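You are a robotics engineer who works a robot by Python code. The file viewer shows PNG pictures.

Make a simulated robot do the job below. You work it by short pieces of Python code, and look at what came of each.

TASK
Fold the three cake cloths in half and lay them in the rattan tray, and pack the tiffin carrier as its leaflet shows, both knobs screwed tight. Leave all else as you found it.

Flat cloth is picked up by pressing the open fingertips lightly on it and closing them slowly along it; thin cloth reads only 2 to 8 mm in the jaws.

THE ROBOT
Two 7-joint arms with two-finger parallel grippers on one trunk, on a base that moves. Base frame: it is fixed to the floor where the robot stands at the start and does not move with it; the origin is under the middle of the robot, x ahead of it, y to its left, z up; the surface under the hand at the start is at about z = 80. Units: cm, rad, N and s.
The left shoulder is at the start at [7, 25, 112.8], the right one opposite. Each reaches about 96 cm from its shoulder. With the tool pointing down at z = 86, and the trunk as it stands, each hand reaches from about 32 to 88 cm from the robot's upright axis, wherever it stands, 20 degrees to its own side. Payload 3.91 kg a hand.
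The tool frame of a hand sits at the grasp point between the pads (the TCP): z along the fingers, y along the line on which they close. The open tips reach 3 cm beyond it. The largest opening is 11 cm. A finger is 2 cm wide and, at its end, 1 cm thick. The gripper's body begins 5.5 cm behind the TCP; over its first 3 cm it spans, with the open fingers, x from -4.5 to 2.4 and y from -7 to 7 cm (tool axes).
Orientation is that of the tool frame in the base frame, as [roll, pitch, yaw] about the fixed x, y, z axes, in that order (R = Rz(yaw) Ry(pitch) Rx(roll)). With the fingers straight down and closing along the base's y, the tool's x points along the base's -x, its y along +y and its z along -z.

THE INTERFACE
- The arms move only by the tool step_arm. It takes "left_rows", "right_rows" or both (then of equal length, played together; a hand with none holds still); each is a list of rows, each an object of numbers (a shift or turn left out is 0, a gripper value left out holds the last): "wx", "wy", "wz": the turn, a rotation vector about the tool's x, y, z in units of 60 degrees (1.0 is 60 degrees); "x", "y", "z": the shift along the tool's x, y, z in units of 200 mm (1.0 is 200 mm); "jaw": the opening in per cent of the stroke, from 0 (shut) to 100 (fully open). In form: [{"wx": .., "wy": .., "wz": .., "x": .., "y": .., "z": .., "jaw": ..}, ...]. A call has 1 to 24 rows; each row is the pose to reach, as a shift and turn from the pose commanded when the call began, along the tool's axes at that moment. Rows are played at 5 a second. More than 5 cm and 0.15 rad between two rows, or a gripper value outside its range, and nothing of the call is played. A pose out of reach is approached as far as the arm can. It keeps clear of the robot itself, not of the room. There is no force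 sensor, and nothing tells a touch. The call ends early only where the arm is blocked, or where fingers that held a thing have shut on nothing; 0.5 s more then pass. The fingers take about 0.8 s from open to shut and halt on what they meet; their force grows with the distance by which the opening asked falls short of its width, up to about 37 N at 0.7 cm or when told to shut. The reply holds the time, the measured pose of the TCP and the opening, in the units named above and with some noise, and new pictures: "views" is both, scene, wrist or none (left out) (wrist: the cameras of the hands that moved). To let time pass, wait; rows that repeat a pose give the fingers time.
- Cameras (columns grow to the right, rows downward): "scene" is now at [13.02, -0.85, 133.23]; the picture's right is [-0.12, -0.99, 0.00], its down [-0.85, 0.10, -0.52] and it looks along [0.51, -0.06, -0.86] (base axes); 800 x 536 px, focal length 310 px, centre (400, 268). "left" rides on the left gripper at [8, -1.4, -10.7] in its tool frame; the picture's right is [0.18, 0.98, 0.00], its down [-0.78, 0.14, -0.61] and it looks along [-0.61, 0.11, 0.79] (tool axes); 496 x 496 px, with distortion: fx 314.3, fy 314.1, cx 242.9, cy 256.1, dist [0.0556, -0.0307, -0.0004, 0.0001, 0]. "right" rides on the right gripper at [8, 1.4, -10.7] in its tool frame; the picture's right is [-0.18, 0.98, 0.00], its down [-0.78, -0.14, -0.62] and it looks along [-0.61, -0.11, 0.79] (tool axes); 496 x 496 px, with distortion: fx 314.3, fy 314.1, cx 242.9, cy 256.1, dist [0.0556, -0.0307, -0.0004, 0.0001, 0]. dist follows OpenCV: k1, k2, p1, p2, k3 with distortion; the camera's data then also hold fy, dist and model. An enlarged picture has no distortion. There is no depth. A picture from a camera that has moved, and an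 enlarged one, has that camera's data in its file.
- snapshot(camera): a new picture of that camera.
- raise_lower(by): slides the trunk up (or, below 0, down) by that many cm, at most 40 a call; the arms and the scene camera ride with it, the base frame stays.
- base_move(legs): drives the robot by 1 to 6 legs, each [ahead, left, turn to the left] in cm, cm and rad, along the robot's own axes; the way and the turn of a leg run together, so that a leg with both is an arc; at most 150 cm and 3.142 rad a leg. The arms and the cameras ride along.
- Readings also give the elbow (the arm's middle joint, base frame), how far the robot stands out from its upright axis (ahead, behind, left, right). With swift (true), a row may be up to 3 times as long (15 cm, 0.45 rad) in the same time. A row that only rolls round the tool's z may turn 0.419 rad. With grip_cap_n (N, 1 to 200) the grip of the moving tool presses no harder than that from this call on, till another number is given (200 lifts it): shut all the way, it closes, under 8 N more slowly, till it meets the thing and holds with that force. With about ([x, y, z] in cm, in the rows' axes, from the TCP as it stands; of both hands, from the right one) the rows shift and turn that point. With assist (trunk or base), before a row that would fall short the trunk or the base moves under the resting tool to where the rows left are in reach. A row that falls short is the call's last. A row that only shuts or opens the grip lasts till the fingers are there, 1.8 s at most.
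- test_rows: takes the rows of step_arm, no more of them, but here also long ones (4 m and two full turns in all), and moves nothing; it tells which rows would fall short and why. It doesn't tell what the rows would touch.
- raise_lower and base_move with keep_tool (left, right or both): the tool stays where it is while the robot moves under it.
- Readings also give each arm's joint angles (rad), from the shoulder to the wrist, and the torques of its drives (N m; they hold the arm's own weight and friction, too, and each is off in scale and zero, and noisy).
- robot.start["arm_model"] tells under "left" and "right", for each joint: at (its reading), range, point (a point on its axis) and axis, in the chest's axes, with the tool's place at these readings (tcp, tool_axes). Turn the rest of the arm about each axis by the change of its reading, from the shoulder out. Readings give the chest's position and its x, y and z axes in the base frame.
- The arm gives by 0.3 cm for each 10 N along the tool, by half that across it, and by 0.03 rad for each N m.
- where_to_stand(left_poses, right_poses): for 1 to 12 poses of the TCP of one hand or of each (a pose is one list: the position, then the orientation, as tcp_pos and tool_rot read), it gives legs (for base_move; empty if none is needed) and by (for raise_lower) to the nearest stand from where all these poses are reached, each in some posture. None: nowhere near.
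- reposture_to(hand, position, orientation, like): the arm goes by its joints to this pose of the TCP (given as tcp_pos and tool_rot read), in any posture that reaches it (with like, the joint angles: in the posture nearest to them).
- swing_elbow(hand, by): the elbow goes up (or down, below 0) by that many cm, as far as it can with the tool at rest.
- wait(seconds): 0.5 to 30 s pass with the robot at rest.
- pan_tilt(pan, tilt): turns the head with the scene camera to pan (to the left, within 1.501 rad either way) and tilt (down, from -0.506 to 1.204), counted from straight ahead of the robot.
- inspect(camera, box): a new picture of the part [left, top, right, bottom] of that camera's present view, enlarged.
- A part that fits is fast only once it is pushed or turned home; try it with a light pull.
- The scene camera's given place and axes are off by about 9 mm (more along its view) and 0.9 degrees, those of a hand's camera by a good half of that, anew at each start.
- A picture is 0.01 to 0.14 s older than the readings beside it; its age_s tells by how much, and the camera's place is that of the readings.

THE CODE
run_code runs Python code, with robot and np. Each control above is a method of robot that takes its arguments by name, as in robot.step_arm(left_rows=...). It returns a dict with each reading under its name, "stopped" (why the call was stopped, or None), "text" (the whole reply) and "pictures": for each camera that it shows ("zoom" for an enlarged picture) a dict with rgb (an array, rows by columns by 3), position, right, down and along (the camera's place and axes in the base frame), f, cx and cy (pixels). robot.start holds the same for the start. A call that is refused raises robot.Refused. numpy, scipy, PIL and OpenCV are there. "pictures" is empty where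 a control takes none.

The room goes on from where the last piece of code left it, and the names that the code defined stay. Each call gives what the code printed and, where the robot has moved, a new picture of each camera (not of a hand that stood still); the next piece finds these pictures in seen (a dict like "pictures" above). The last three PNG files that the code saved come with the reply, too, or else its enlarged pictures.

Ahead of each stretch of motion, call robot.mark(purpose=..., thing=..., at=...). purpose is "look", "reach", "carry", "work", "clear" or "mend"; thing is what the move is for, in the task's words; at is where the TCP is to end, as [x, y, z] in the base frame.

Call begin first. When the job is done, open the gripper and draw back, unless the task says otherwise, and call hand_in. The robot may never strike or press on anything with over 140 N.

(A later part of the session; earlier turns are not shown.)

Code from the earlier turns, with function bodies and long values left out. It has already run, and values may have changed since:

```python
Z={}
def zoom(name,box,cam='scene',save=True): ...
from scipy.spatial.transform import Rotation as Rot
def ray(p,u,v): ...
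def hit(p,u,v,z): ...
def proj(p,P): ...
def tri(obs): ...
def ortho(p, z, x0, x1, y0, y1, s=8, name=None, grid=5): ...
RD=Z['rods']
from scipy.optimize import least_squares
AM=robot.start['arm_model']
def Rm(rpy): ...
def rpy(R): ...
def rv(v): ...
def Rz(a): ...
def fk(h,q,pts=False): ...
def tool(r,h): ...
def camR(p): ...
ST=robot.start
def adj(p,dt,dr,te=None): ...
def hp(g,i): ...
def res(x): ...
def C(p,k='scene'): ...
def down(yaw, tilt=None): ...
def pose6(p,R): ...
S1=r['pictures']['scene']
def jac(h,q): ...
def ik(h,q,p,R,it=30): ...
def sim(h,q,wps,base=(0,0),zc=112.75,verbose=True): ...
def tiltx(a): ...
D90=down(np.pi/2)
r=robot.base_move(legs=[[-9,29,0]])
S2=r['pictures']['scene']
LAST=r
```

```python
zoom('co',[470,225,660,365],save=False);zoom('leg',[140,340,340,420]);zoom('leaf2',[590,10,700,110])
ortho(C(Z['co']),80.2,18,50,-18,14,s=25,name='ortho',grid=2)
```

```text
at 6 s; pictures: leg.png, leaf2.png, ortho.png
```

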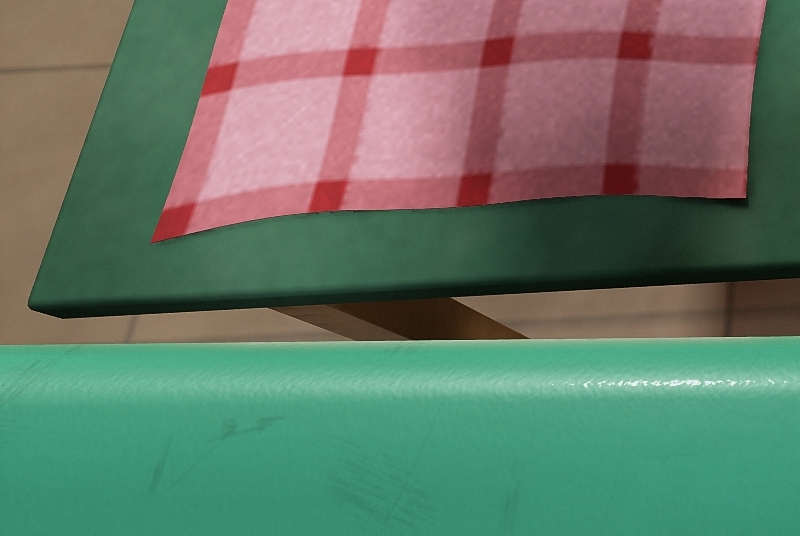

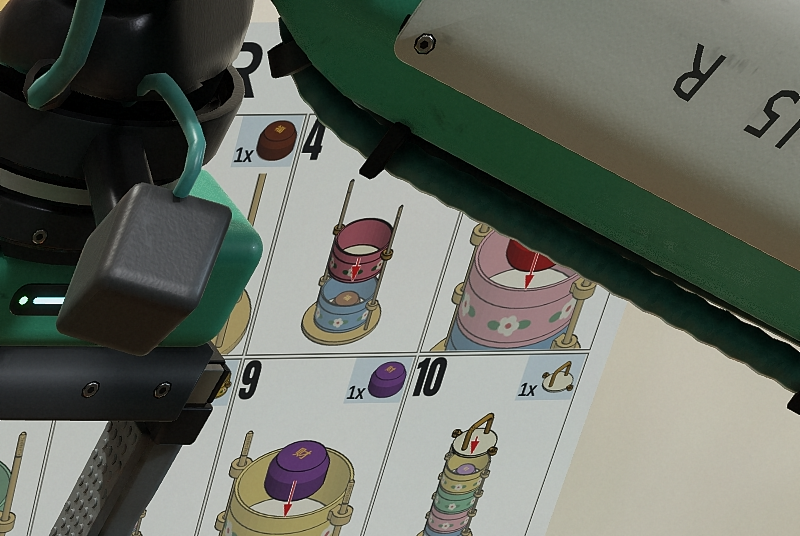

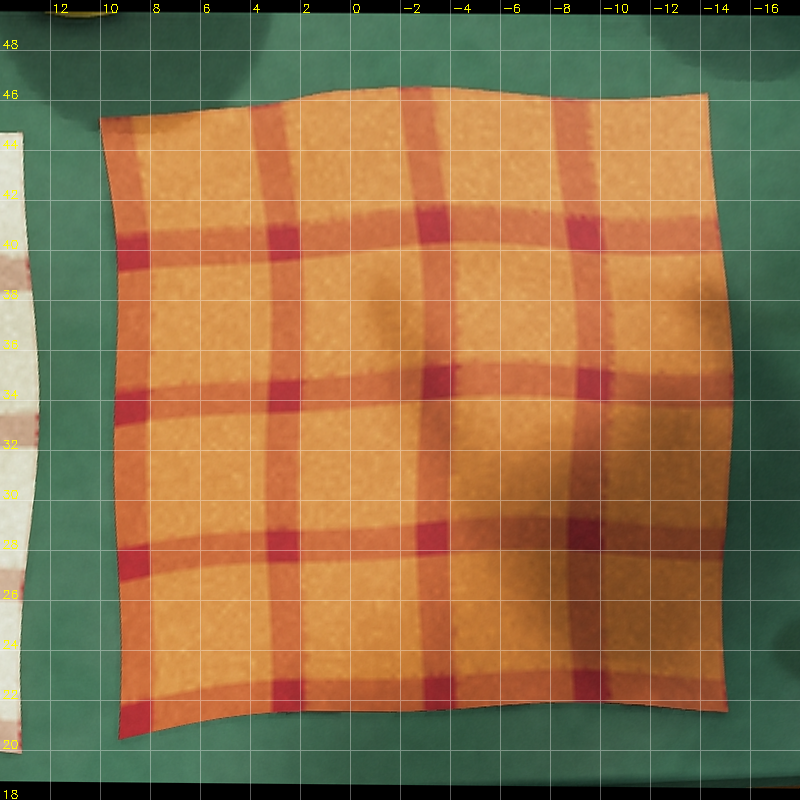

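```python
CMD={};JAW={'left':100.,'right':100.}
def sync(*hs):
    for h in hs or ('left','right'): CMD[h]=tool(LAST,h)
sync()
def plan(W,v=4.0,w=0.13,sm=2.0):
    # W: {hand:[(p,R,jaw),...]} ; v may be a list per segment
    hs=list(W);n=len(W[hs[0]]);vs=v if hasattr(v,'__len__') else [v]*n
    K={}
    for h in hs:
        k=[(CMD[h][0],CMD[h][1],JAW[h])]
        for wp in W[h]:
            wp=list(wp)+[None]*(3-len(wp))
            k.append(tuple(k[-1][i] if wp[i] is None else (np.array(wp[i],float) if i<2 else float(wp[i])) for i in range(3)))
        K[h]=k
    T=[0.]
    for i in range(n):
        T.append(T[-1]+max(max(np.linalg.norm(K[h][i+1][0]-K[h][i][0])/vs[i],Rot.from_matrix(K[h][i+1][1]@K[h][i][1].T).magnitude()/w,abs(K[h][i+1][2]-K[h][i][2])/25,0.05) for h in hs))
    T=np.array(T);tot=T[-1]+sm;N=max(1,int(np.ceil(tot-1e-6)));out={h:[] for h in hs}
    from scipy.spatial.transform import Slerp
    for h in hs:
        P=np.array([k[0] for k in K[h]]);sl=Slerp(T,Rot.from_matrix([k[1] for k in K[h]]));J=[k[2] for k in K[h]]
        for j in range(1,N+1):
            t=tot*j/N;ts=np.clip(np.linspace(t-sm,t,15),0,T[-1])
            out[h].append((np.array([np.interp(ts,T,P[:,a]).mean() for a in range(3)]),sl(ts).mean().as_matrix(),float(np.interp(ts,T,J).mean())))
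    return out
def torows(h,ps):
    p0,R0_=CMD[h];rows=[]
    for p,R,j in ps:
        s_=R0_.T@(p-p0)/20;w=Rot.from_matrix(R0_.T@R).as_rotvec()/(np.pi/3)
        rows.append(dict(x=float(s_[0]),y=float(s_[1]),z=float(s_[2]),wx=float(w[0]),wy=float(w[1]),wz=float(w[2]),jaw=float(np.clip(j,0,100))))
    return rows
def show(r,hs=('left','right')):
    for h in hs:
        p,R=tool(r,h);print(h[0],p,'rot',np.array(r[h+'_tool_rot']),'w',r[h+'_gripper_width'],'d',p-CMD[h][0],'dr',Rot.from_matrix(R@CMD[h][1].T).as_rotvec(),'\n  q',r[h+'_joint angles'],'elb',r[h+'_elbow'],'tq',r[h+'_joint torques'])
def play(PS,quiet=False,**kw):
    global LAST
    hs=list(PS);N=len(PS[hs[0]]);nc=-(-N//24);per=-(-N//nc)
    for a in range(0,N,per):
        args={h+'_rows':torows(h,PS[h][a:a+per]) for h in hs}
        r=robot.step_arm(**args,**kw);LAST=r
        if r['stopped']:
            print('STOPPED',r['stopped']);print(r['text']);sync(*hs);return r
        for h in hs:
            p,R,j=PS[h][a:a+per][-1];CMD[h]=(p,R);JAW[h]=j
    extra=[l for l in r['text'].split('\n') if not any(l.startswith(k) for k in ('time_s','left_','right_','trunk tr','robot x','stands out','chest','head'))]
    if extra:print(extra)
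    if not quiet:print('t',r['time_s'],'rows',N);show(r,hs)
    return r
def go(left=None,right=None,v=4.0,w=0.13,sm=2.0,test=False,quiet=False,**kw):
    W={h:a for h,a in (('left',left),('right',right)) if a is not None}
    PS=plan(W,v,w,sm)
    if test:
        args={}
        for h in PS:
            ps=PS[h];idx=np.unique(np.linspace(0,len(ps)-1,min(24,len(ps))).round().astype(int));args[h+'_rows']=torows(h,[ps[i] for i in idx])
        t=robot.test_rows(**args);print(len(ps),t['text']);return t
    return play(PS,quiet,**kw)
Dc=down(np.pi/2+0.03)
PL=np.array([33.35,6.1,0]);PR=np.array([33.9,-11.9,0]);zz=lambda z:np.array([0,0,z])
Wl=[(PL+[2,3,100],Dc,50),(PL+zz(87),Dc,50)];Wr=[(PR+[1,0,100],Dc,50),(PR+zz(87),Dc,50)]
t=go(left=Wl+[(PL+zz(83),)],right=Wr+[(PR+zz(83),)],test=True);print(t.keys())
sim('right',LAST['right_joint angles'],[w[:2] for w in Wr],(-8.9,28.2));sim('left',LAST['left_joint angles'],[w[:2] for w in Wl],(-8.9,28.2))
```

```text
20 every row is in reach
dict_keys(['stopped', 'text', 'every row is in reach', 'pictures'])
r [ 35. -12. 100.] err 0.000 [ 1.7   1.4  -1.54  2.15 -1.46  1.7  -0.84] elb [  7. -36. 114.]
r [ 34. -12.  87.] err 0.000 [ 1.5   1.41 -1.7   2.18 -1.69  1.41 -0.83] elb [  6. -36. 112.]
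l [ 35.   9. 100.] err 0.000 [ 1.71 -0.13 -1.55  1.54  1.71 -1.58  0.13] elb [ 37.  46. 118.]
l [33.  6. 87.] err 0.000 [ 1.54 -0.22 -1.72  1.5   1.56 -1.42  0.18] elb [ 37.  43. 112.]
at 6 s; pictures: scene
```

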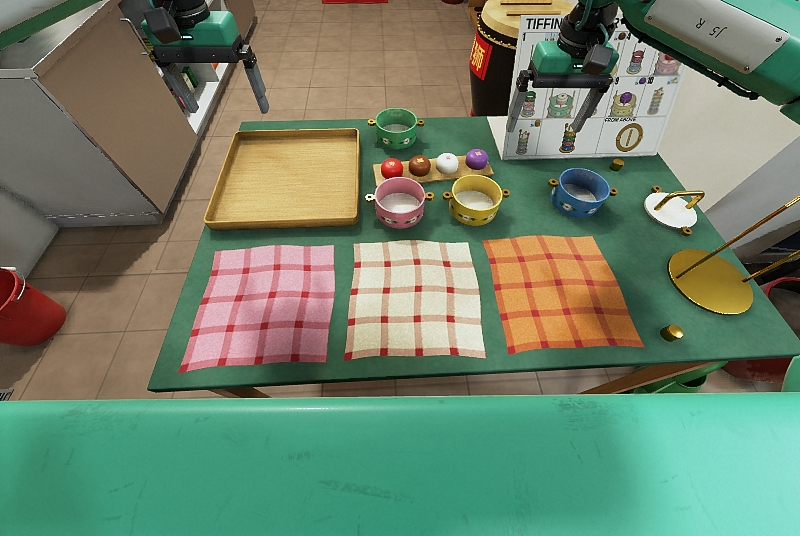

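```python
robot.mark(purpose="reach",thing="orange cake cloth",at=[33.9,-11.9,83])
Wl=[(PL+[2,3,100],Dc,50),(PL+zz(85.5),Dc,50)];Wr=[(PR+[1,0,100],Dc,50),(PR+zz(85.5),Dc,50)]
r=go(left=Wl,right=Wr,v=[4.6,3.5])
zoom('a',[440,170,700,380])
```

```text
["left joints allow a turn about the tool's z of: [3.142, -2.793]", "right joints allow a turn about the tool's z of: [3.84, -2.094]"]
t 10.6 rows 19
l [33.32  6.09 85.48] rot [-3.141 -0.002  1.597] w 5.5 d [-0.03 -0.01 -0.02] dr [ 0.002  0.001 -0.004] 
  q [1.517, -0.209, -1.731, 1.511, 1.522, -1.417, 0.188] elb [36.91, 42.7, 110.4] tq [20.84, -1.3, 11.3, -0.09, 0.17, 0.26, -0.01]
r [ 33.81 -11.96  85.58] rot [ 3.14  -0.003  1.599] w 5.48 d [-0.09 -0.06  0.08] dr [ 0.003 -0.002 -0.002] 
  q [1.456, 1.41, -1.689, 2.185, -1.724, 1.389, -0.812] elb [6.41, -36.12, 111.69] tq [8.63, 0.71, 5.73, 5.35, -0.42, 0.28, 0.11]
at 11 s; pictures: scene, right, left, a.png
```

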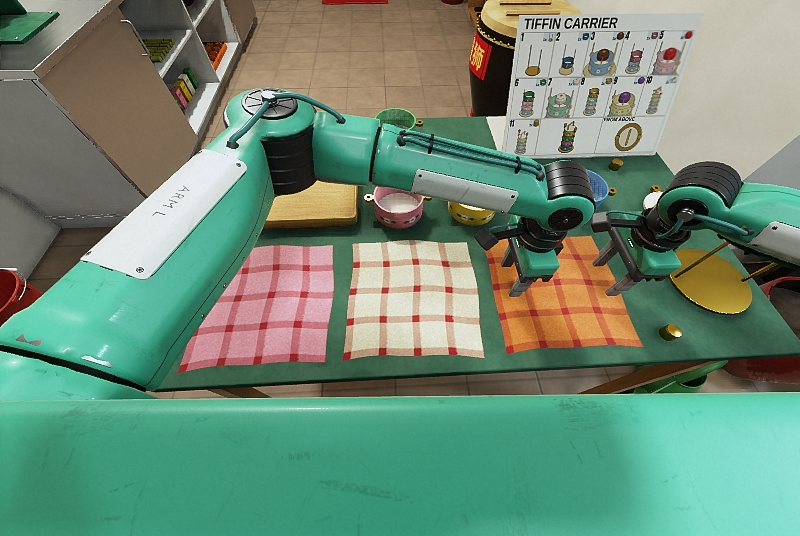

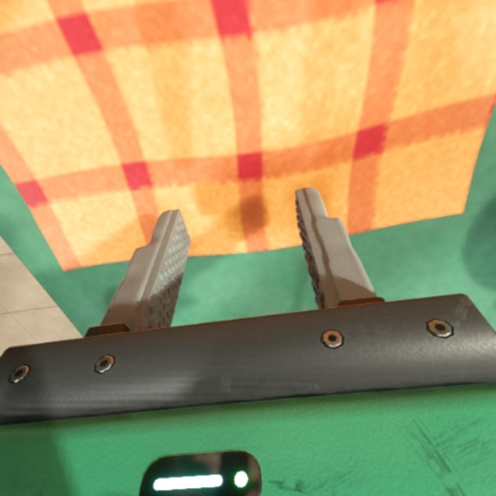

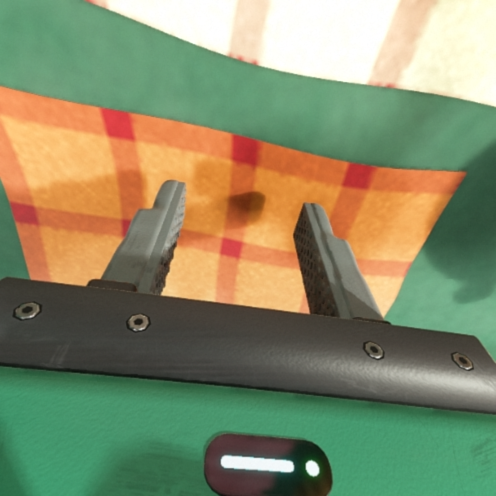

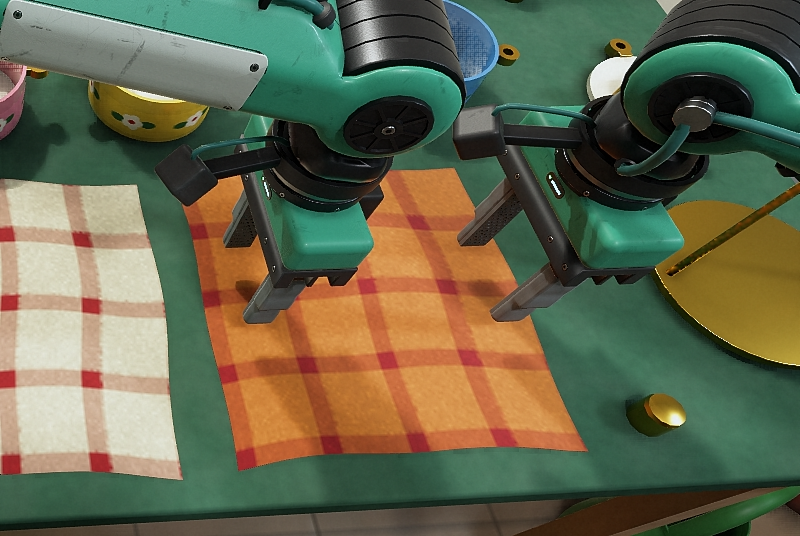

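```python
def o2w(u,v): return np.array([50-v/25,14-u/25,80.2])
def offs(p,h,ob):
    pc=C(p,h)
    def f(d): return np.concatenate([proj(pc,P+d)-np.array(uv) for P,uv in ob])
    s=least_squares(f,np.zeros(3));print(h,'world as seen from the hand is offset by',s.x,'res',s.fun.round(1));return s.x
offs(seen['left'],'left',[(o2w(*a),b) for a,b in [((134,562),(118,125)),((131,408),(245,151)),((134,252),(357,177)),((284,395),(232,248)),((289,695),(24,214)),((100,118),(466,172))]])
offs(seen['right'],'right',[(o2w(*a),b) for a,b in [((595,385),(250,165)),((586,234),(370,141)),((586,534),(136,175)),((593,686),(32,193)),((440,381),(231,15)),((433,536),(79,34)),((708,94),(464,213)),((727,712),(63,270))]])
r=robot.snapshot(camera='left');print(r.keys())
```

```text
left world as seen from the hand is offset by [-0.599 -0.708 -0.187] res [-0.4  1.1 -1.4 -0.4  0.9 -0.8 -0.3 -0.5  1.1  1.6  0.2 -1. ]
right world as seen from the hand is offset by [ 0.028 -0.549 -0.142] res [-0.9  0.9 -0.5 -0.8  0.8  0.4 -0.7  2.2  0.3 -0.7  1.  -0.  -0.1 -2.5 -0.3  0.9]
dict_keys(['stopped', 'text', 'taken', 'pictures'])
at 11 s; pictures: none, as the robot has not moved
```

```python
PL=np.array([32.8,5.6,0]);PR=np.array([33.9,-12.2,0])
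tq0={h:np.array(LAST[h+'_joint torques']) for h in JAW}
def force(h,r,t0):
    q=r[h+'_joint angles'];tp,TR,J,P=jac(h,q);Jv=J[:3]*0.3
    d=np.array(r[h+'_joint torques'])-t0
    return -np.linalg.lstsq(Jv.T,d,rcond=None)[0]
r=go(left=[(PL+zz(84),),(PL+zz(82.8),)],right=[(PR+zz(84),),(PR+zz(82.8),)],v=[1.5,0.6],sm=1)
for h in JAW:print(h,force(h,r,tq0[h]))
zoom('a',[470,220,660,340])
```

```text
["left joints allow a turn about the tool's z of: [3.142, -2.793]", "right joints allow a turn about the tool's z of: [3.84, -2.094]"]
t 11.9 rows 5
l [32.7   5.55 82.99] rot [3.14  0.    1.597] w 5.5 d [-0.1  -0.05  0.19] dr [ 0.    -0.002 -0.004] 
  q [1.496, -0.234, -1.782, 1.494, 1.506, -1.372, 0.199] elb [36.61, 41.8, 109.6] tq [19.43, -2.15, 8.57, -0.24, 0.17, 0.35, 0.04]
r [ 33.79 -12.22  82.92] rot [ 3.14  -0.002  1.601] w 5.48 d [-0.11 -0.02  0.12] dr [ 0.002 -0.002  0.   ] 
  q [1.429, 1.398, -1.737, 2.161, -1.77, 1.328, -0.813] elb [6.79, -35.99, 111.29] tq [8.69, 1.0, 5.43, 5.38, -0.49, 0.38, 0.13]
left [0.119 1.155 6.137]
right [ 0.588  0.489 -0.216]
at 12 s; pictures: scene, right, left, a.png
```

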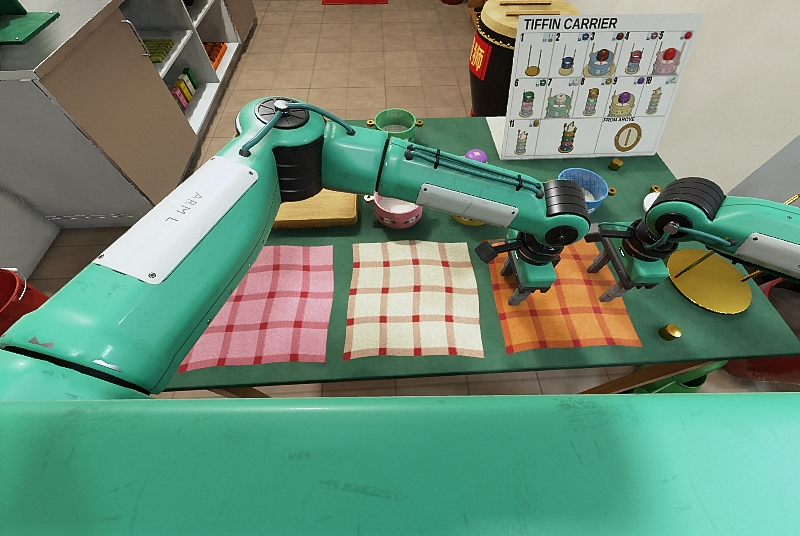

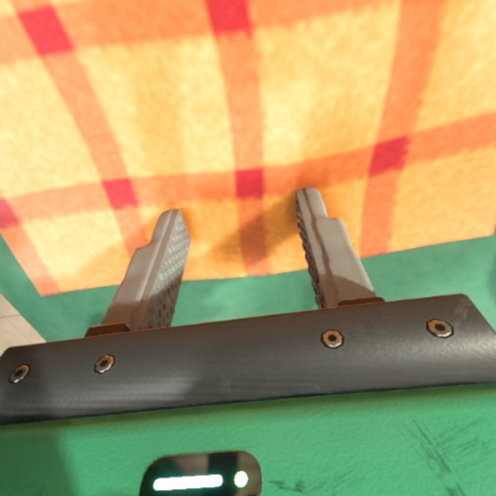

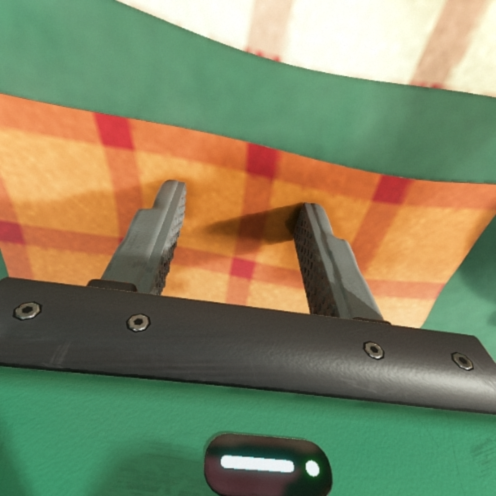

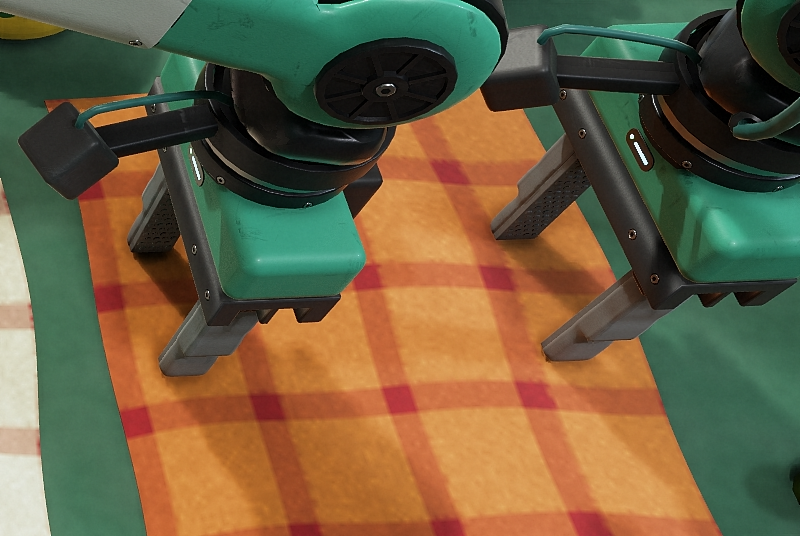

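```python
r=go(right=[(PR+zz(82.5),)],v=0.6,sm=0)
F=force('right',r,tq0['right']);print(F)
if F[2]>2.5 or r['right_tcp_pos'][2]>82.7:
    robot.mark(purpose="work",thing="orange cake cloth",at=[33.9,-12.2,82.7])
    PS={h:[(CMD[h][0],CMD[h][1],j) for j in np.linspace(50,0,12)[1:]]+[(CMD[h][0],CMD[h][1],0)] for h in JAW}
    r=play(PS)
zoom('a',[470,220,660,340])
```

```text
["right joints allow a turn about the tool's z of: [3.84, -2.094]"]
t 12.3 rows 1
r [ 33.79 -12.23  82.9 ] rot [ 3.138 -0.002  1.601] w 5.48 d [-0.11 -0.03  0.4 ] dr [ 0.002 -0.004  0.   ] 
  q [1.428, 1.398, -1.737, 2.161, -1.772, 1.326, -0.813] elb [6.68, -35.99, 111.31] tq [5.48, 0.18, 3.23, 5.11, -0.4, -0.01, 0.16]
[-0.33  -0.982  8.63 ]
["left joints allow a turn about the tool's z of: [3.142, -2.793]", "right joints allow a turn about the tool's z of: [3.84, -2.094]"]
t 17.1 rows 12
l [32.69  5.57 82.99] rot [3.136 0.002 1.599] w 0.2 d [-0.11 -0.03  0.19] dr [-0.002 -0.006 -0.002] 
  q [1.494, -0.232, -1.782, 1.494, 1.503, -1.37, 0.201] elb [36.62, 41.9, 109.51] tq [19.62, -2.03, 8.37, -0.28, 0.1, 0.23, -0.01]
r [ 33.78 -12.25  82.9 ] rot [ 3.138 -0.005  1.602] w 0.2 d [-0.12 -0.05  0.4 ] dr [ 0.005 -0.003  0.001] 
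  q [1.424, 1.4, -1.733, 2.159, -1.768, 1.325, -0.82] elb [6.68, -35.99, 111.31] tq [6.14, 1.43, 3.52, 4.07, -0.82, 0.17, 0.12]
at 17 s; pictures: scene, right, left, a.png
```

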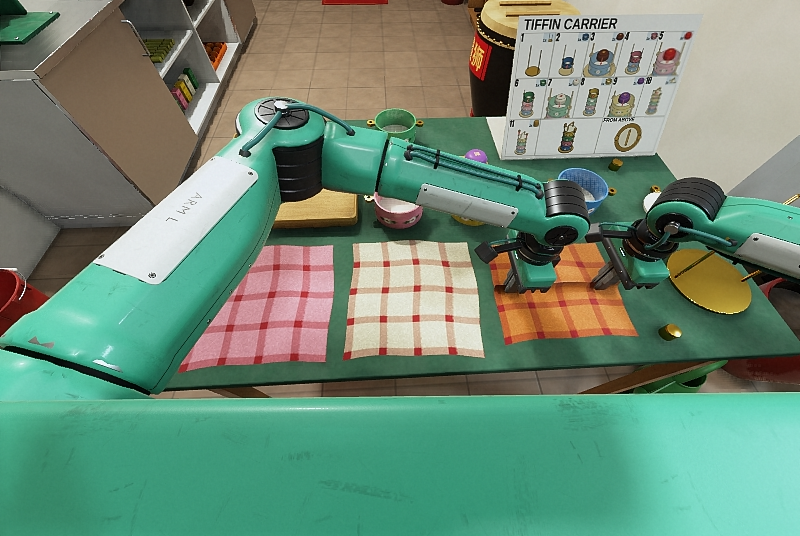

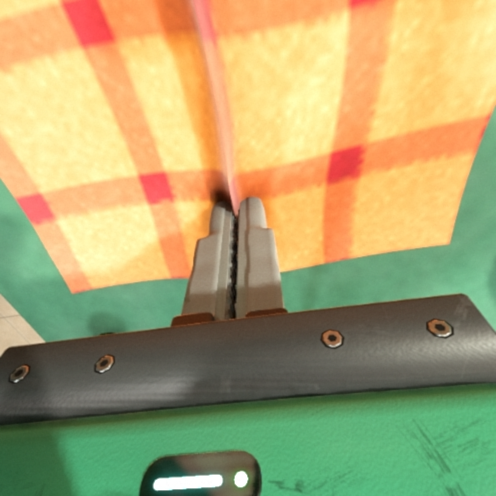

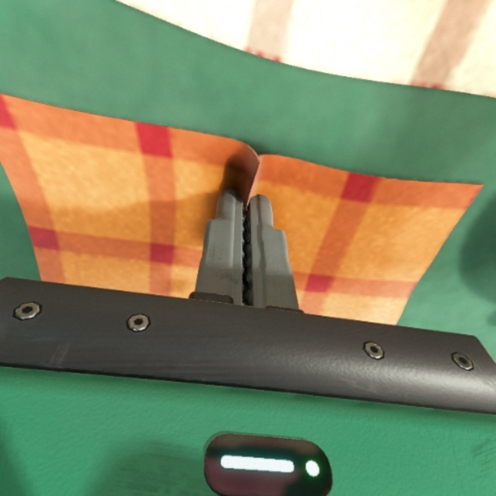

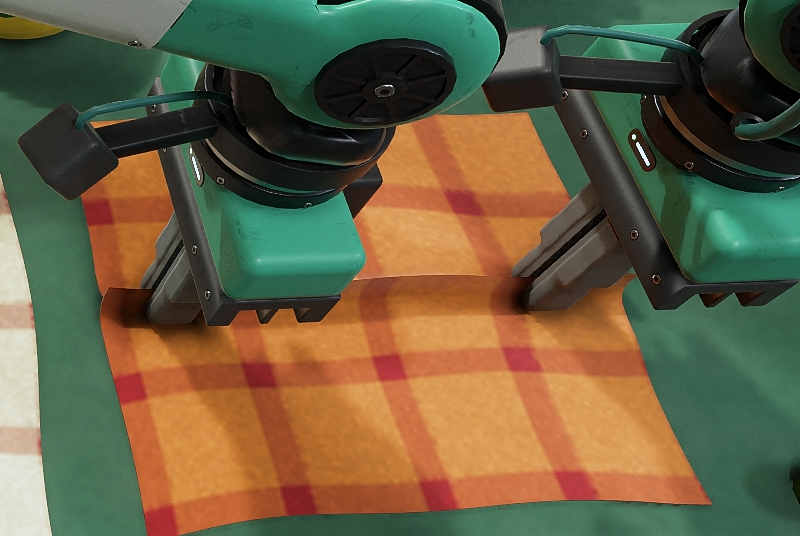

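```python
robot.mark(purpose="work",thing="orange cake cloth",at=[36,2,101])
def pair(c,yaw=0.03,half=8.85):
    c=np.array(c,float);e=np.array([-np.sin(yaw),np.cos(yaw),0]);return c+half*e,c-half*e
cL,cR=CMD['left'][0],CMD['right'][0];print(np.linalg.norm((cL-cR)[:2]))
a,b=pair([36,10,101],half=8.9)
r=go(left=[(PL+zz(98),),(a,)],right=[(PR+zz(98),),(b,)],v=[2.5,3.0])
zoom('a',[380,130,620,350])
```

```text
17.833956375409237
["left joints allow a turn about the tool's z of: [3.142, -3.491]", "right joints allow a turn about the tool's z of: [3.491, -2.443]"]
t 20.2 rows 13
l [ 35.67  18.78 101.1 ] rot [ 3.14  -0.004  1.599] w 0.18 d [-0.063 -0.116  0.1  ] dr [ 0.004 -0.001 -0.002] 
  q [1.723, 0.122, -1.52, 1.806, 1.728, -1.604, 0.15] elb [37.7, 55.91, 118.81] tq [22.17, 0.2, 10.14, -1.78, 0.05, -0.1, 0.08]
r [ 36.12   1.07 101.16] rot [-3.14  -0.002  1.601] w 0.2 d [-0.147 -0.034  0.16 ] dr [0.002 0.002 0.   ] 
  q [1.728, 1.079, -1.518, 2.206, -1.398, 1.677, -0.464] elb [18.51, -31.3, 116.02] tq [13.56, -2.55, 5.4, 2.29, -0.71, 0.51, 0.13]
at 20 s; pictures: scene, right, left, a.png
```

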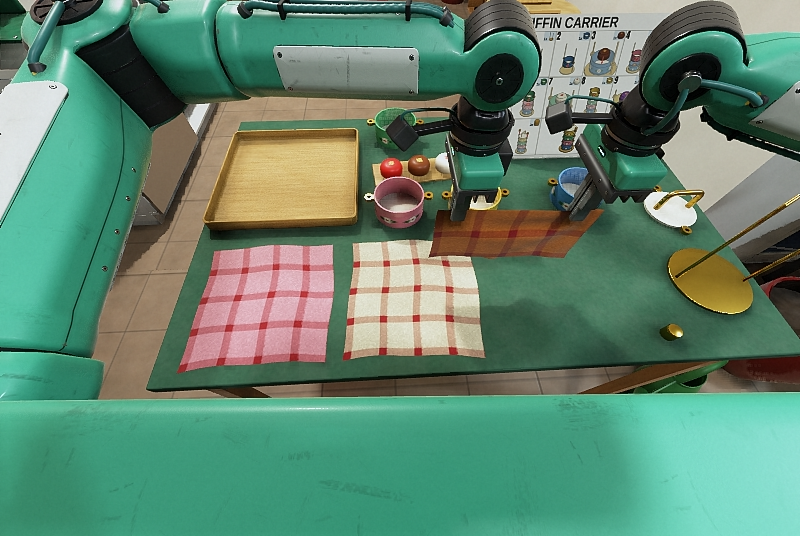

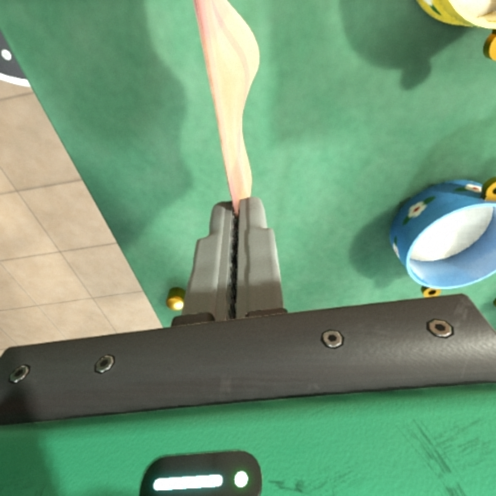

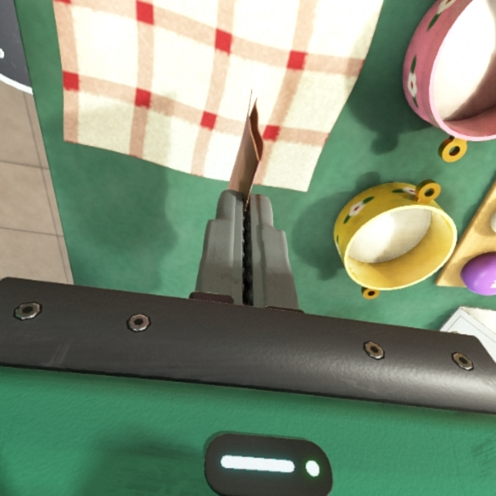

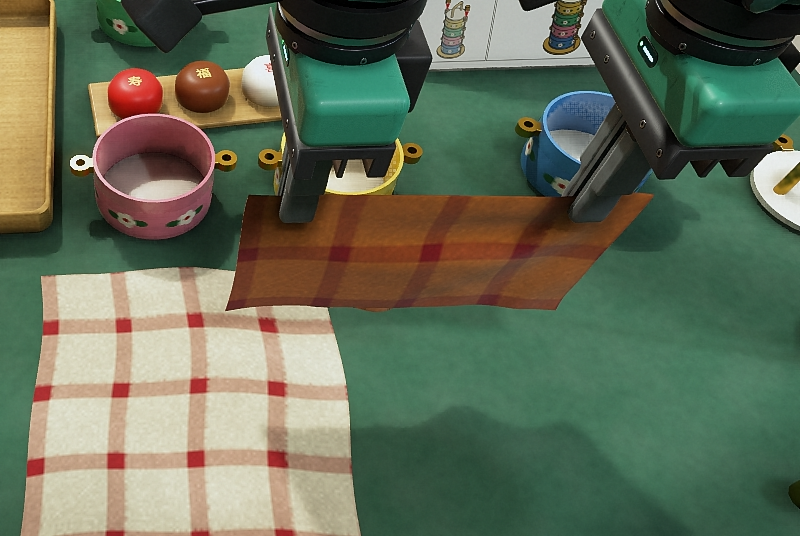

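```python
def hitx(p,u,v,x):
    o,d=ray(p,u,v);return o+d*(x-o[0])/d[0]
A=C(Z['a'])
for uv in [(226,310),(556,309),(248,196),(653,194),(297,222)]: print(hitx(A,*uv,36.2))
robot.mark(purpose="carry",thing="orange cake cloth",at=[66,44.3,84])
LAST=robot.base_move(legs=[[6.5,4,0]]);print(LAST['text']);sync()
def pp(c,tilt,yaw=0.035,half=8.9,jaw=None):
    # c: point between the fingertips' ends
    R=Rz(yaw)@tiltx(tilt)@D90;a,b=pair(np.array(c,float)-3*R[:,2],yaw,half);return (a,R,jaw),(b,R,jaw)
def both(L,**kw): return go(left=[w[0] for w in L],right=[w[1] for w in L],**kw)
L=[pp([50,42,98.5],0.15),pp([70,53,97],0.4),pp([78,53.3,92.5],0.45)]
both(L+[pp([66,53,82],0.65)],test=True)
```

```text
[36.2   22.475 87.002]
[36.2   -2.235 86.833]
[36.2   22.153 99.261]
[36.2   -2.526 99.244]
[36.2   18.791 96.852]
time_s: 22.1
left_tcp_pos: [42.1, 22.69, 101.1]
left_tool_rot: [3.138, -0.004, 1.597]
left_gripper_width: 0.18
left_joint angles: [1.723, 0.12, -1.52, 1.806, 1.728, -1.604, 0.152]
left_joint torques: [22.42, 1.36, 9.38, -2.52, 0.05, -0.04, 0.06]
left_elbow: [44.28, 59.8, 118.82]
right_tcp_pos: [42.61, 4.95, 101.1]
right_tool_rot: [-3.14, -0.004, 1.601]
right_gripper_width: 0.2
right_joint angles: [1.728, 1.08, -1.52, 2.204, -1.4, 1.677, -0.468]
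right_joint torques: [12.73, -2.63, 4.87, 2.01, -0.69, 0.48, 0.12]
right_elbow: [24.91, -27.3, 115.99]
trunk travel left (down, up): [-56.2, 37.8]
robot x, y, heading: [-2.42, 32.28, -0.002]
stands out: [53.0, 29.0, 34.0, 67.0]
chest position: [-1.91, 31.91, 112.66]
chest axes: [[1.0, -0.0035, -0.0032], [0.0036, 1.0, 0.0018], [0.0032, -0.0018, 1.0]]
head pan, tilt: [-0.002, 1.021]
22 every row is in reach
at 22 s; pictures: scene, right, left
```

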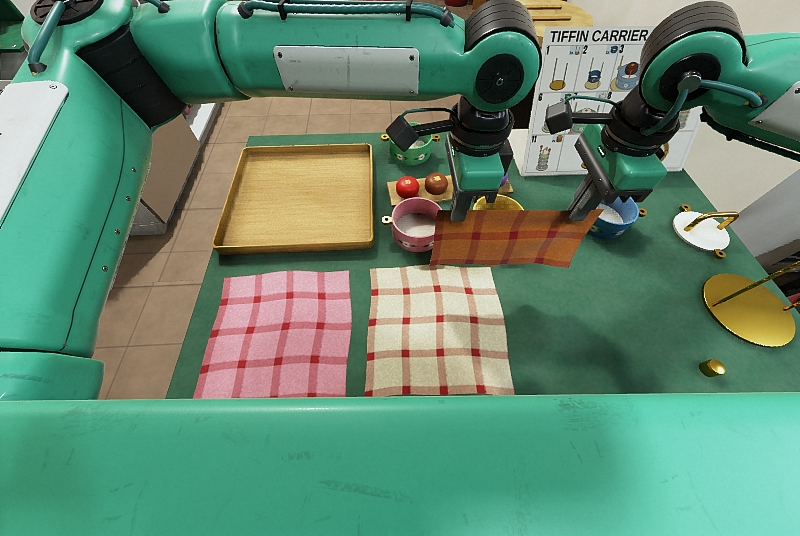

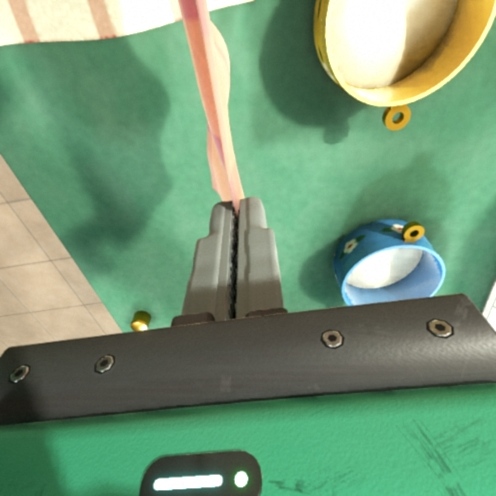

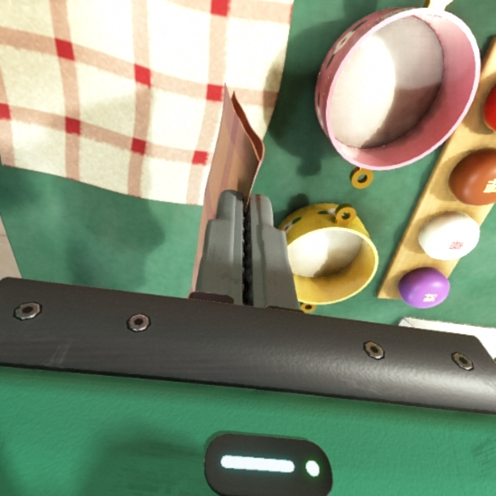

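```python
Z['s3']=seen['scene']
L=[pp([48,40,100],0.15),pp([68,53,98],0.35),pp([77,53.3,94],0.45)]
r=both(L,v=[3.5,3.5,2.5],sm=3)
zoom('a',[190,60,400,270])
```

```text
["left joints allow a turn about the tool's z of: [2.094, -4.014]", "right joints allow a turn about the tool's z of: [3.665, -2.269]"]
t 29.8 rows 22
l [75.3  62.44 96.5 ] rot [2.697 0.004 1.602] w 0.18 d [-0.084  0.291 -0.201] dr [-0.004  0.005 -0.004] 
  q [1.595, 0.744, -1.567, 1.379, 1.297, -1.244, -0.855] elb [35.7, 82.61, 113.22] tq [25.11, 0.56, 10.64, -1.97, -0.9, 0.14, -0.07]
r [76.01 44.88 96.64] rot [2.693 0.002 1.607] w 0.2 d [ 0.003  0.52  -0.061] dr [-0.002  0.001  0.001] 
  q [1.637, -0.175, -1.663, 0.768, -1.817, 1.269, -0.613] elb [43.61, 15.81, 114.9] tq [25.88, 1.59, 2.88, 1.46, -1.24, 0.45, 0.23]
at 30 s; pictures: scene, right, left, a.png
```

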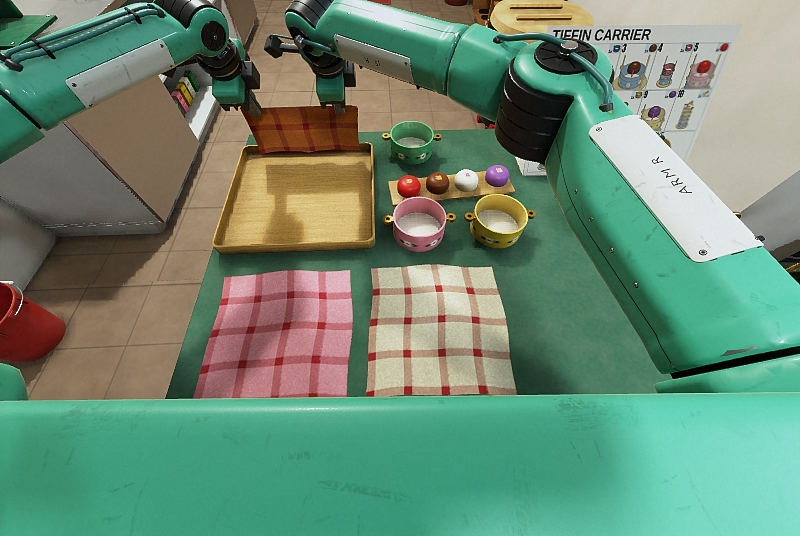

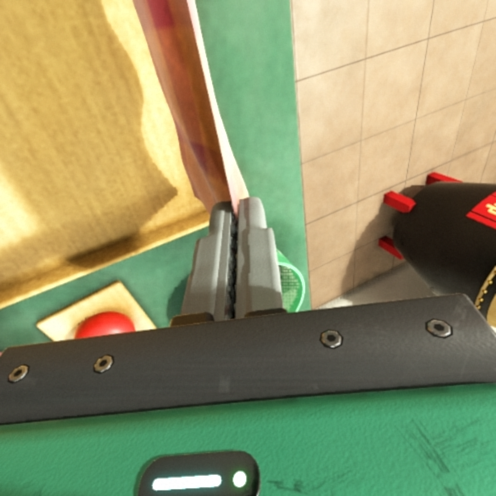

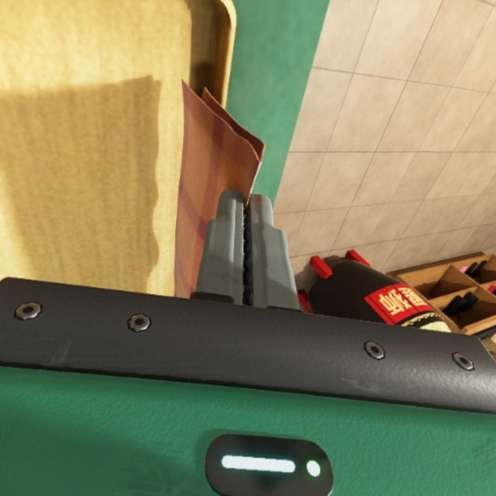

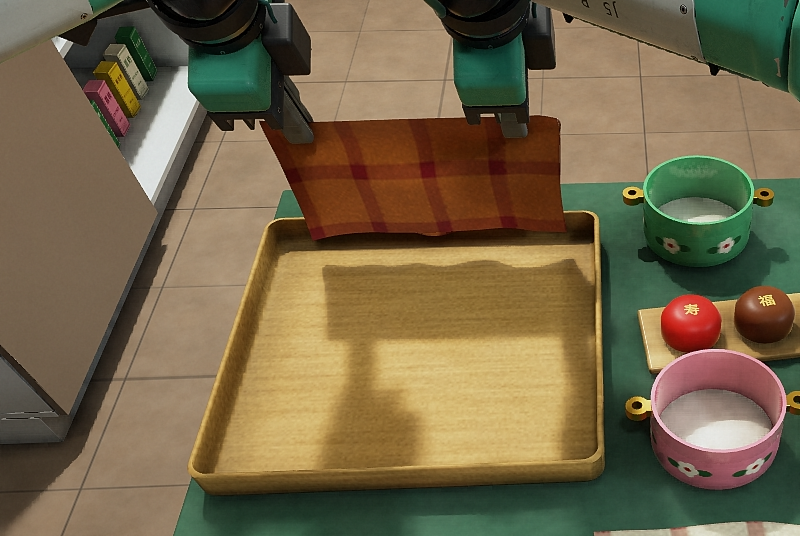

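```python
sync()
L=[pp([76.9,53.3,91.8],0.47),pp([71,53.1,86.2],0.56),pp([65.3,52.9,82.2],0.65)]
r=both(L,v=[1.6,1.8,1.6],sm=2)
zoom('a',[190,90,400,270])
```

```text
["left joints allow a turn about the tool's z of: [3.142, -4.887]", "right joints allow a turn about the tool's z of: [3.491, -3.316]"]
t 33.1 rows 13
l [63.27 61.58 84.62] rot [ 2.489 -0.003  1.604] w 0.2 d [ 0.096 -0.151  0.032] dr [ 0.003 -0.002 -0.002] 
  q [1.346, 0.977, -1.637, 1.887, 0.749, -1.058, -0.377] elb [28.3, 89.0, 107.68] tq [18.24, 6.55, 10.32, -2.52, -0.78, -0.64, -0.11]
r [63.75 43.98 84.53] rot [ 2.492 -0.009  1.611] w 0.2 d [-0.047  0.038 -0.058] dr [0.009 0.001 0.005] 
  q [1.536, 0.003, -1.88, 1.424, -2.251, 1.204, 0.052] elb [44.59, 8.69, 111.2] tq [22.94, 1.41, 4.74, 1.77, -0.92, 1.44, 0.11]
at 33 s; pictures: scene, right, left, a.png
```

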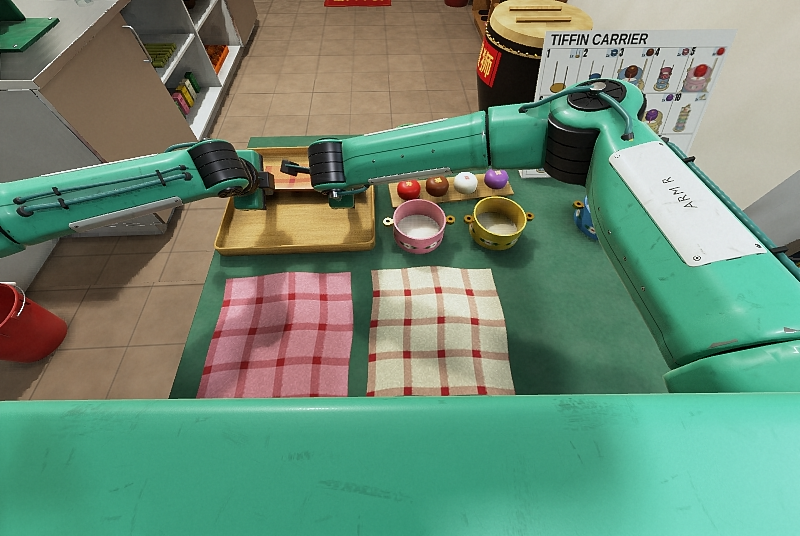

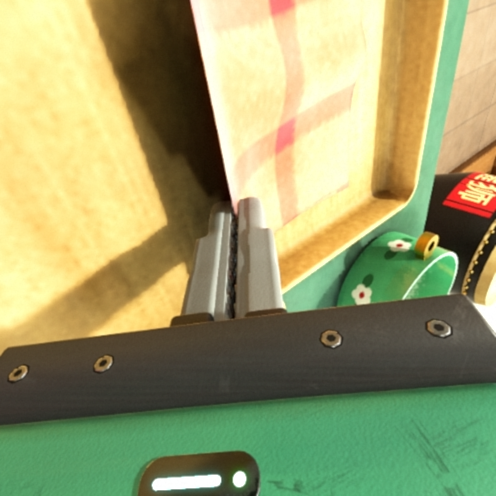

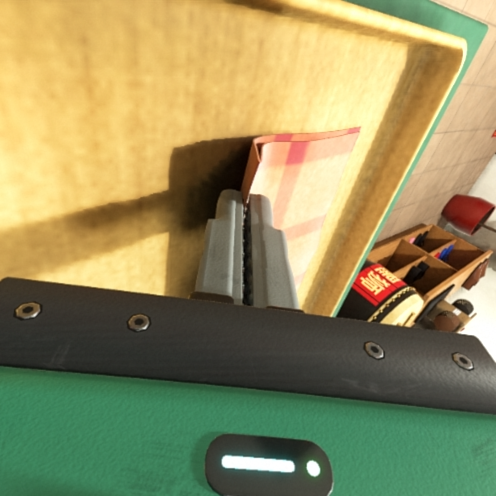

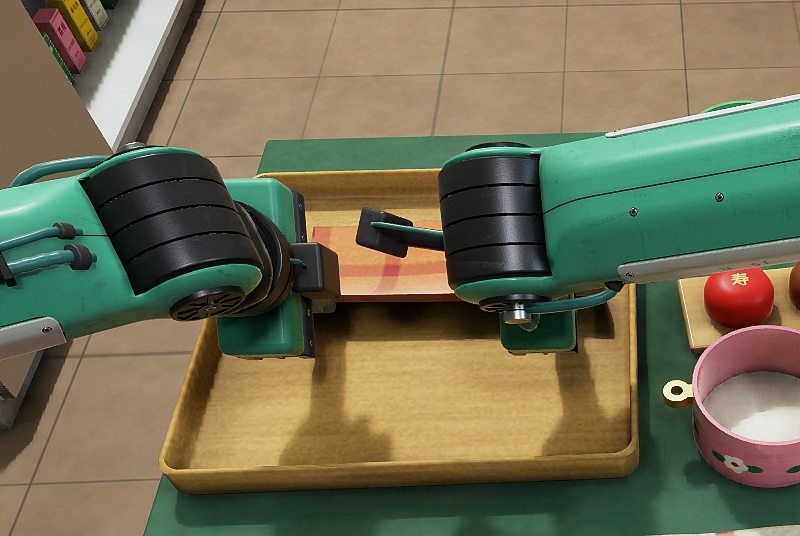

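```python
robot.mark(purpose="clear",thing="orange cake cloth",at=[61,44,90])
r=both([pp([66.1,52.9,82.8],0.65,jaw=22),pp([63.3,52.8,83.6],0.65,jaw=30),pp([60,52,89],0.5,jaw=40)],v=[1,1.5,3],sm=1.5,quiet=True)
robot.mark(purpose="reach",thing="cream cake cloth",at=[32.6,15.7,83])
PL=np.array([32.1,33.5,0]);PR=np.array([32.6,15.7,0]);Dc=down(np.pi/2+0.005)
a=pp([50,44,94],0.25,jaw=50)
r=go(left=[a[0],(PL+[2,1,95],Dc),(PL+zz(85.5),Dc)],right=[a[1],(PR+[2,1,95],Dc),(PR+zz(85.5),Dc)],v=[4,4,3.5])
zoom('a',[190,110,400,270])
```

```text
["left joints allow a turn about the tool's z of: [2.618, -4.887]", "right joints allow a turn about the tool's z of: [3.491, -2.967]"]
["left joints allow a turn about the tool's z of: [3.316, -2.793]", "right joints allow a turn about the tool's z of: [2.967, -3.142]"]
t 39.8 rows 15
l [32.36 33.11 85.27] rot [3.137 0.    1.58 ] w 5.28 d [ 0.26 -0.39 -0.23] dr [ 0.    -0.005  0.004] 
  q [1.393, 0.346, -1.691, 2.243, 1.319, -1.538, 0.353] elb [42.51, 68.6, 106.2] tq [18.4, -0.96, 9.06, 2.46, -0.11, 0.31, 0.01]
r [32.67 15.38 85.41] rot [3.138 0.    1.576] w 5.28 d [ 0.07 -0.32 -0.09] dr [ 0.    -0.004  0.   ] 
  q [1.491, 0.827, -1.808, 2.447, -1.843, 1.426, 0.066] elb [32.91, -21.2, 110.49] tq [12.9, -0.81, 4.39, 5.88, -0.48, 0.28, 0.19]
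at 40 s; pictures: scene, right, left, a.png
```

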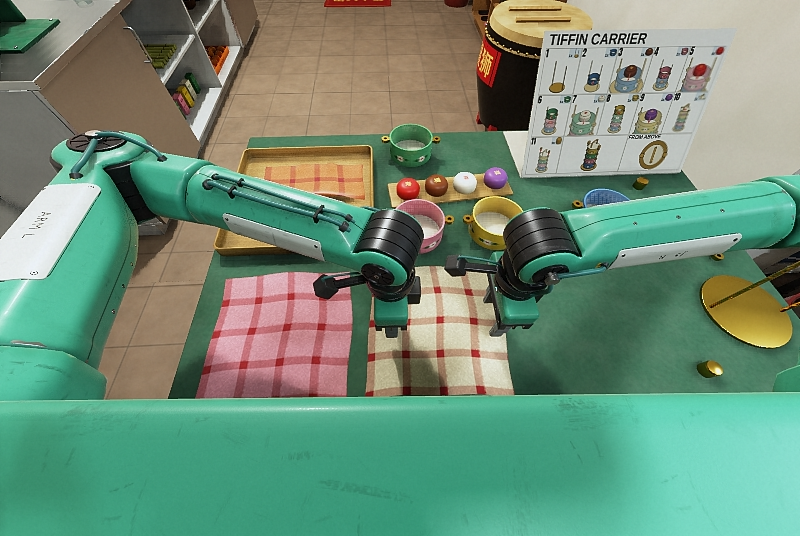

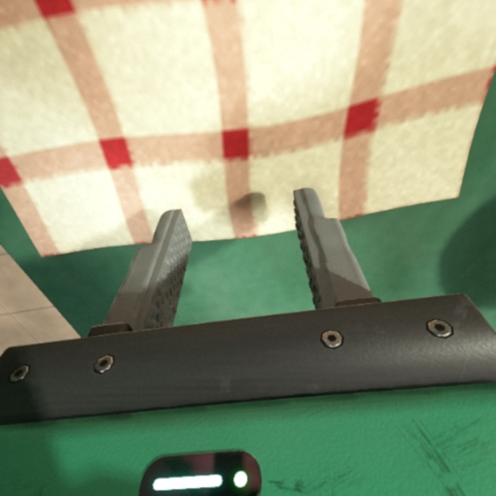

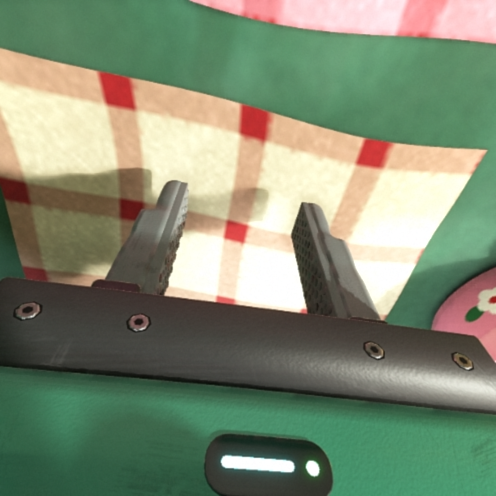

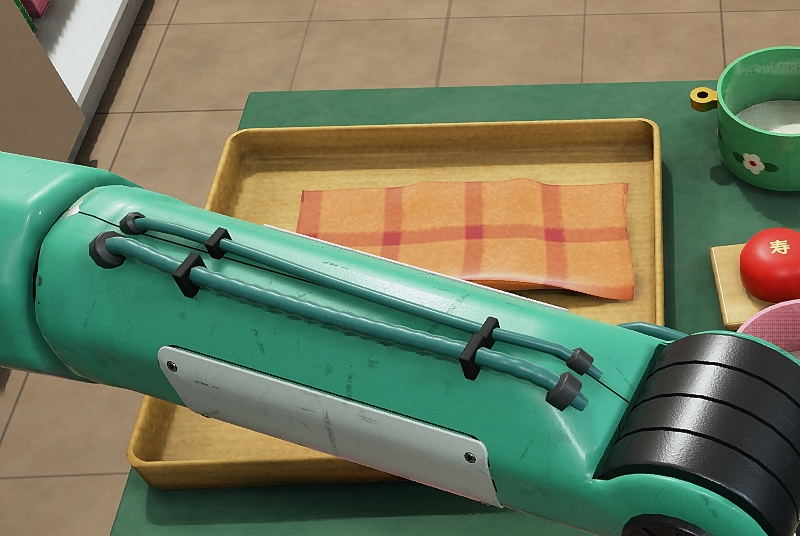

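```python
cl,cr=C(seen['left'],'left'),C(seen['right'],'right')
ml=[hit(cl,*uv,80.05) for uv in [(243,103),(224,237)]];mr=[hit(cr,*uv,80.0) for uv in [(223,144),(234,239)]]
print(ml,mr,hit(cl,487,150,80.05),hit(cr,42,256,80),hit(cr,459,198,80))
sync()
PL=np.array([(ml[0][0]+ml[1][0])/2,ml[0][1]-3.4,0]);PR=np.array([(mr[0][0]+mr[1][0])/2,mr[1][1]+3.4,0]);print(PL,PR)
tq0={h:np.array(LAST[h+'_joint torques']) for h in JAW}
r=go(left=[(PL+zz(84),Dc),(PL+zz(82.78),)],right=[(PR+zz(84),Dc),(PR+zz(82.68),)],v=[1.5,0.6],sm=1)
for h in JAW:print(h,force(h,r,tq0[h]))
```

```text
[array([31.702, 37.28 , 80.05 ]), array([31.953, 29.837, 80.05 ])] [array([32.457, 18.321, 80.   ]), array([31.898, 12.606, 80.   ])] [43.921 37.327 80.05 ] [19.854 13.419 80.   ] [44.567 13.097 80.   ]
[31.828 33.88   0.   ] [32.178 16.006  0.   ]
["left joints allow a turn about the tool's z of: [3.491, -2.793]", "right joints allow a turn about the tool's z of: [2.967, -3.316]"]
t 41.4 rows 5
l [31.82 33.84 83.04] rot [-3.141  0.001  1.579] w 5.28 d [-0.008 -0.04   0.26 ] dr [-0.001  0.001  0.003] 
  q [1.354, 0.367, -1.73, 2.246, 1.262, -1.513, 0.346] elb [42.01, 69.39, 104.8] tq [18.13, 0.04, 7.67, 1.42, 0.18, 0.26, 0.07]
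r [32.09 15.95 82.93] rot [-3.14  -0.002  1.578] w 5.28 d [-0.088 -0.056  0.25 ] dr [0.002 0.002 0.002] 
  q [1.433, 0.803, -1.84, 2.428, -1.915, 1.407, 0.086] elb [33.39, -20.4, 108.69] tq [11.51, 0.0, 2.1, 5.36, -0.27, 0.22, 0.18]
left [-1.505 -1.519  3.621]
right [0.657 2.252 5.455]
at 41 s; pictures: scene, right, left
```

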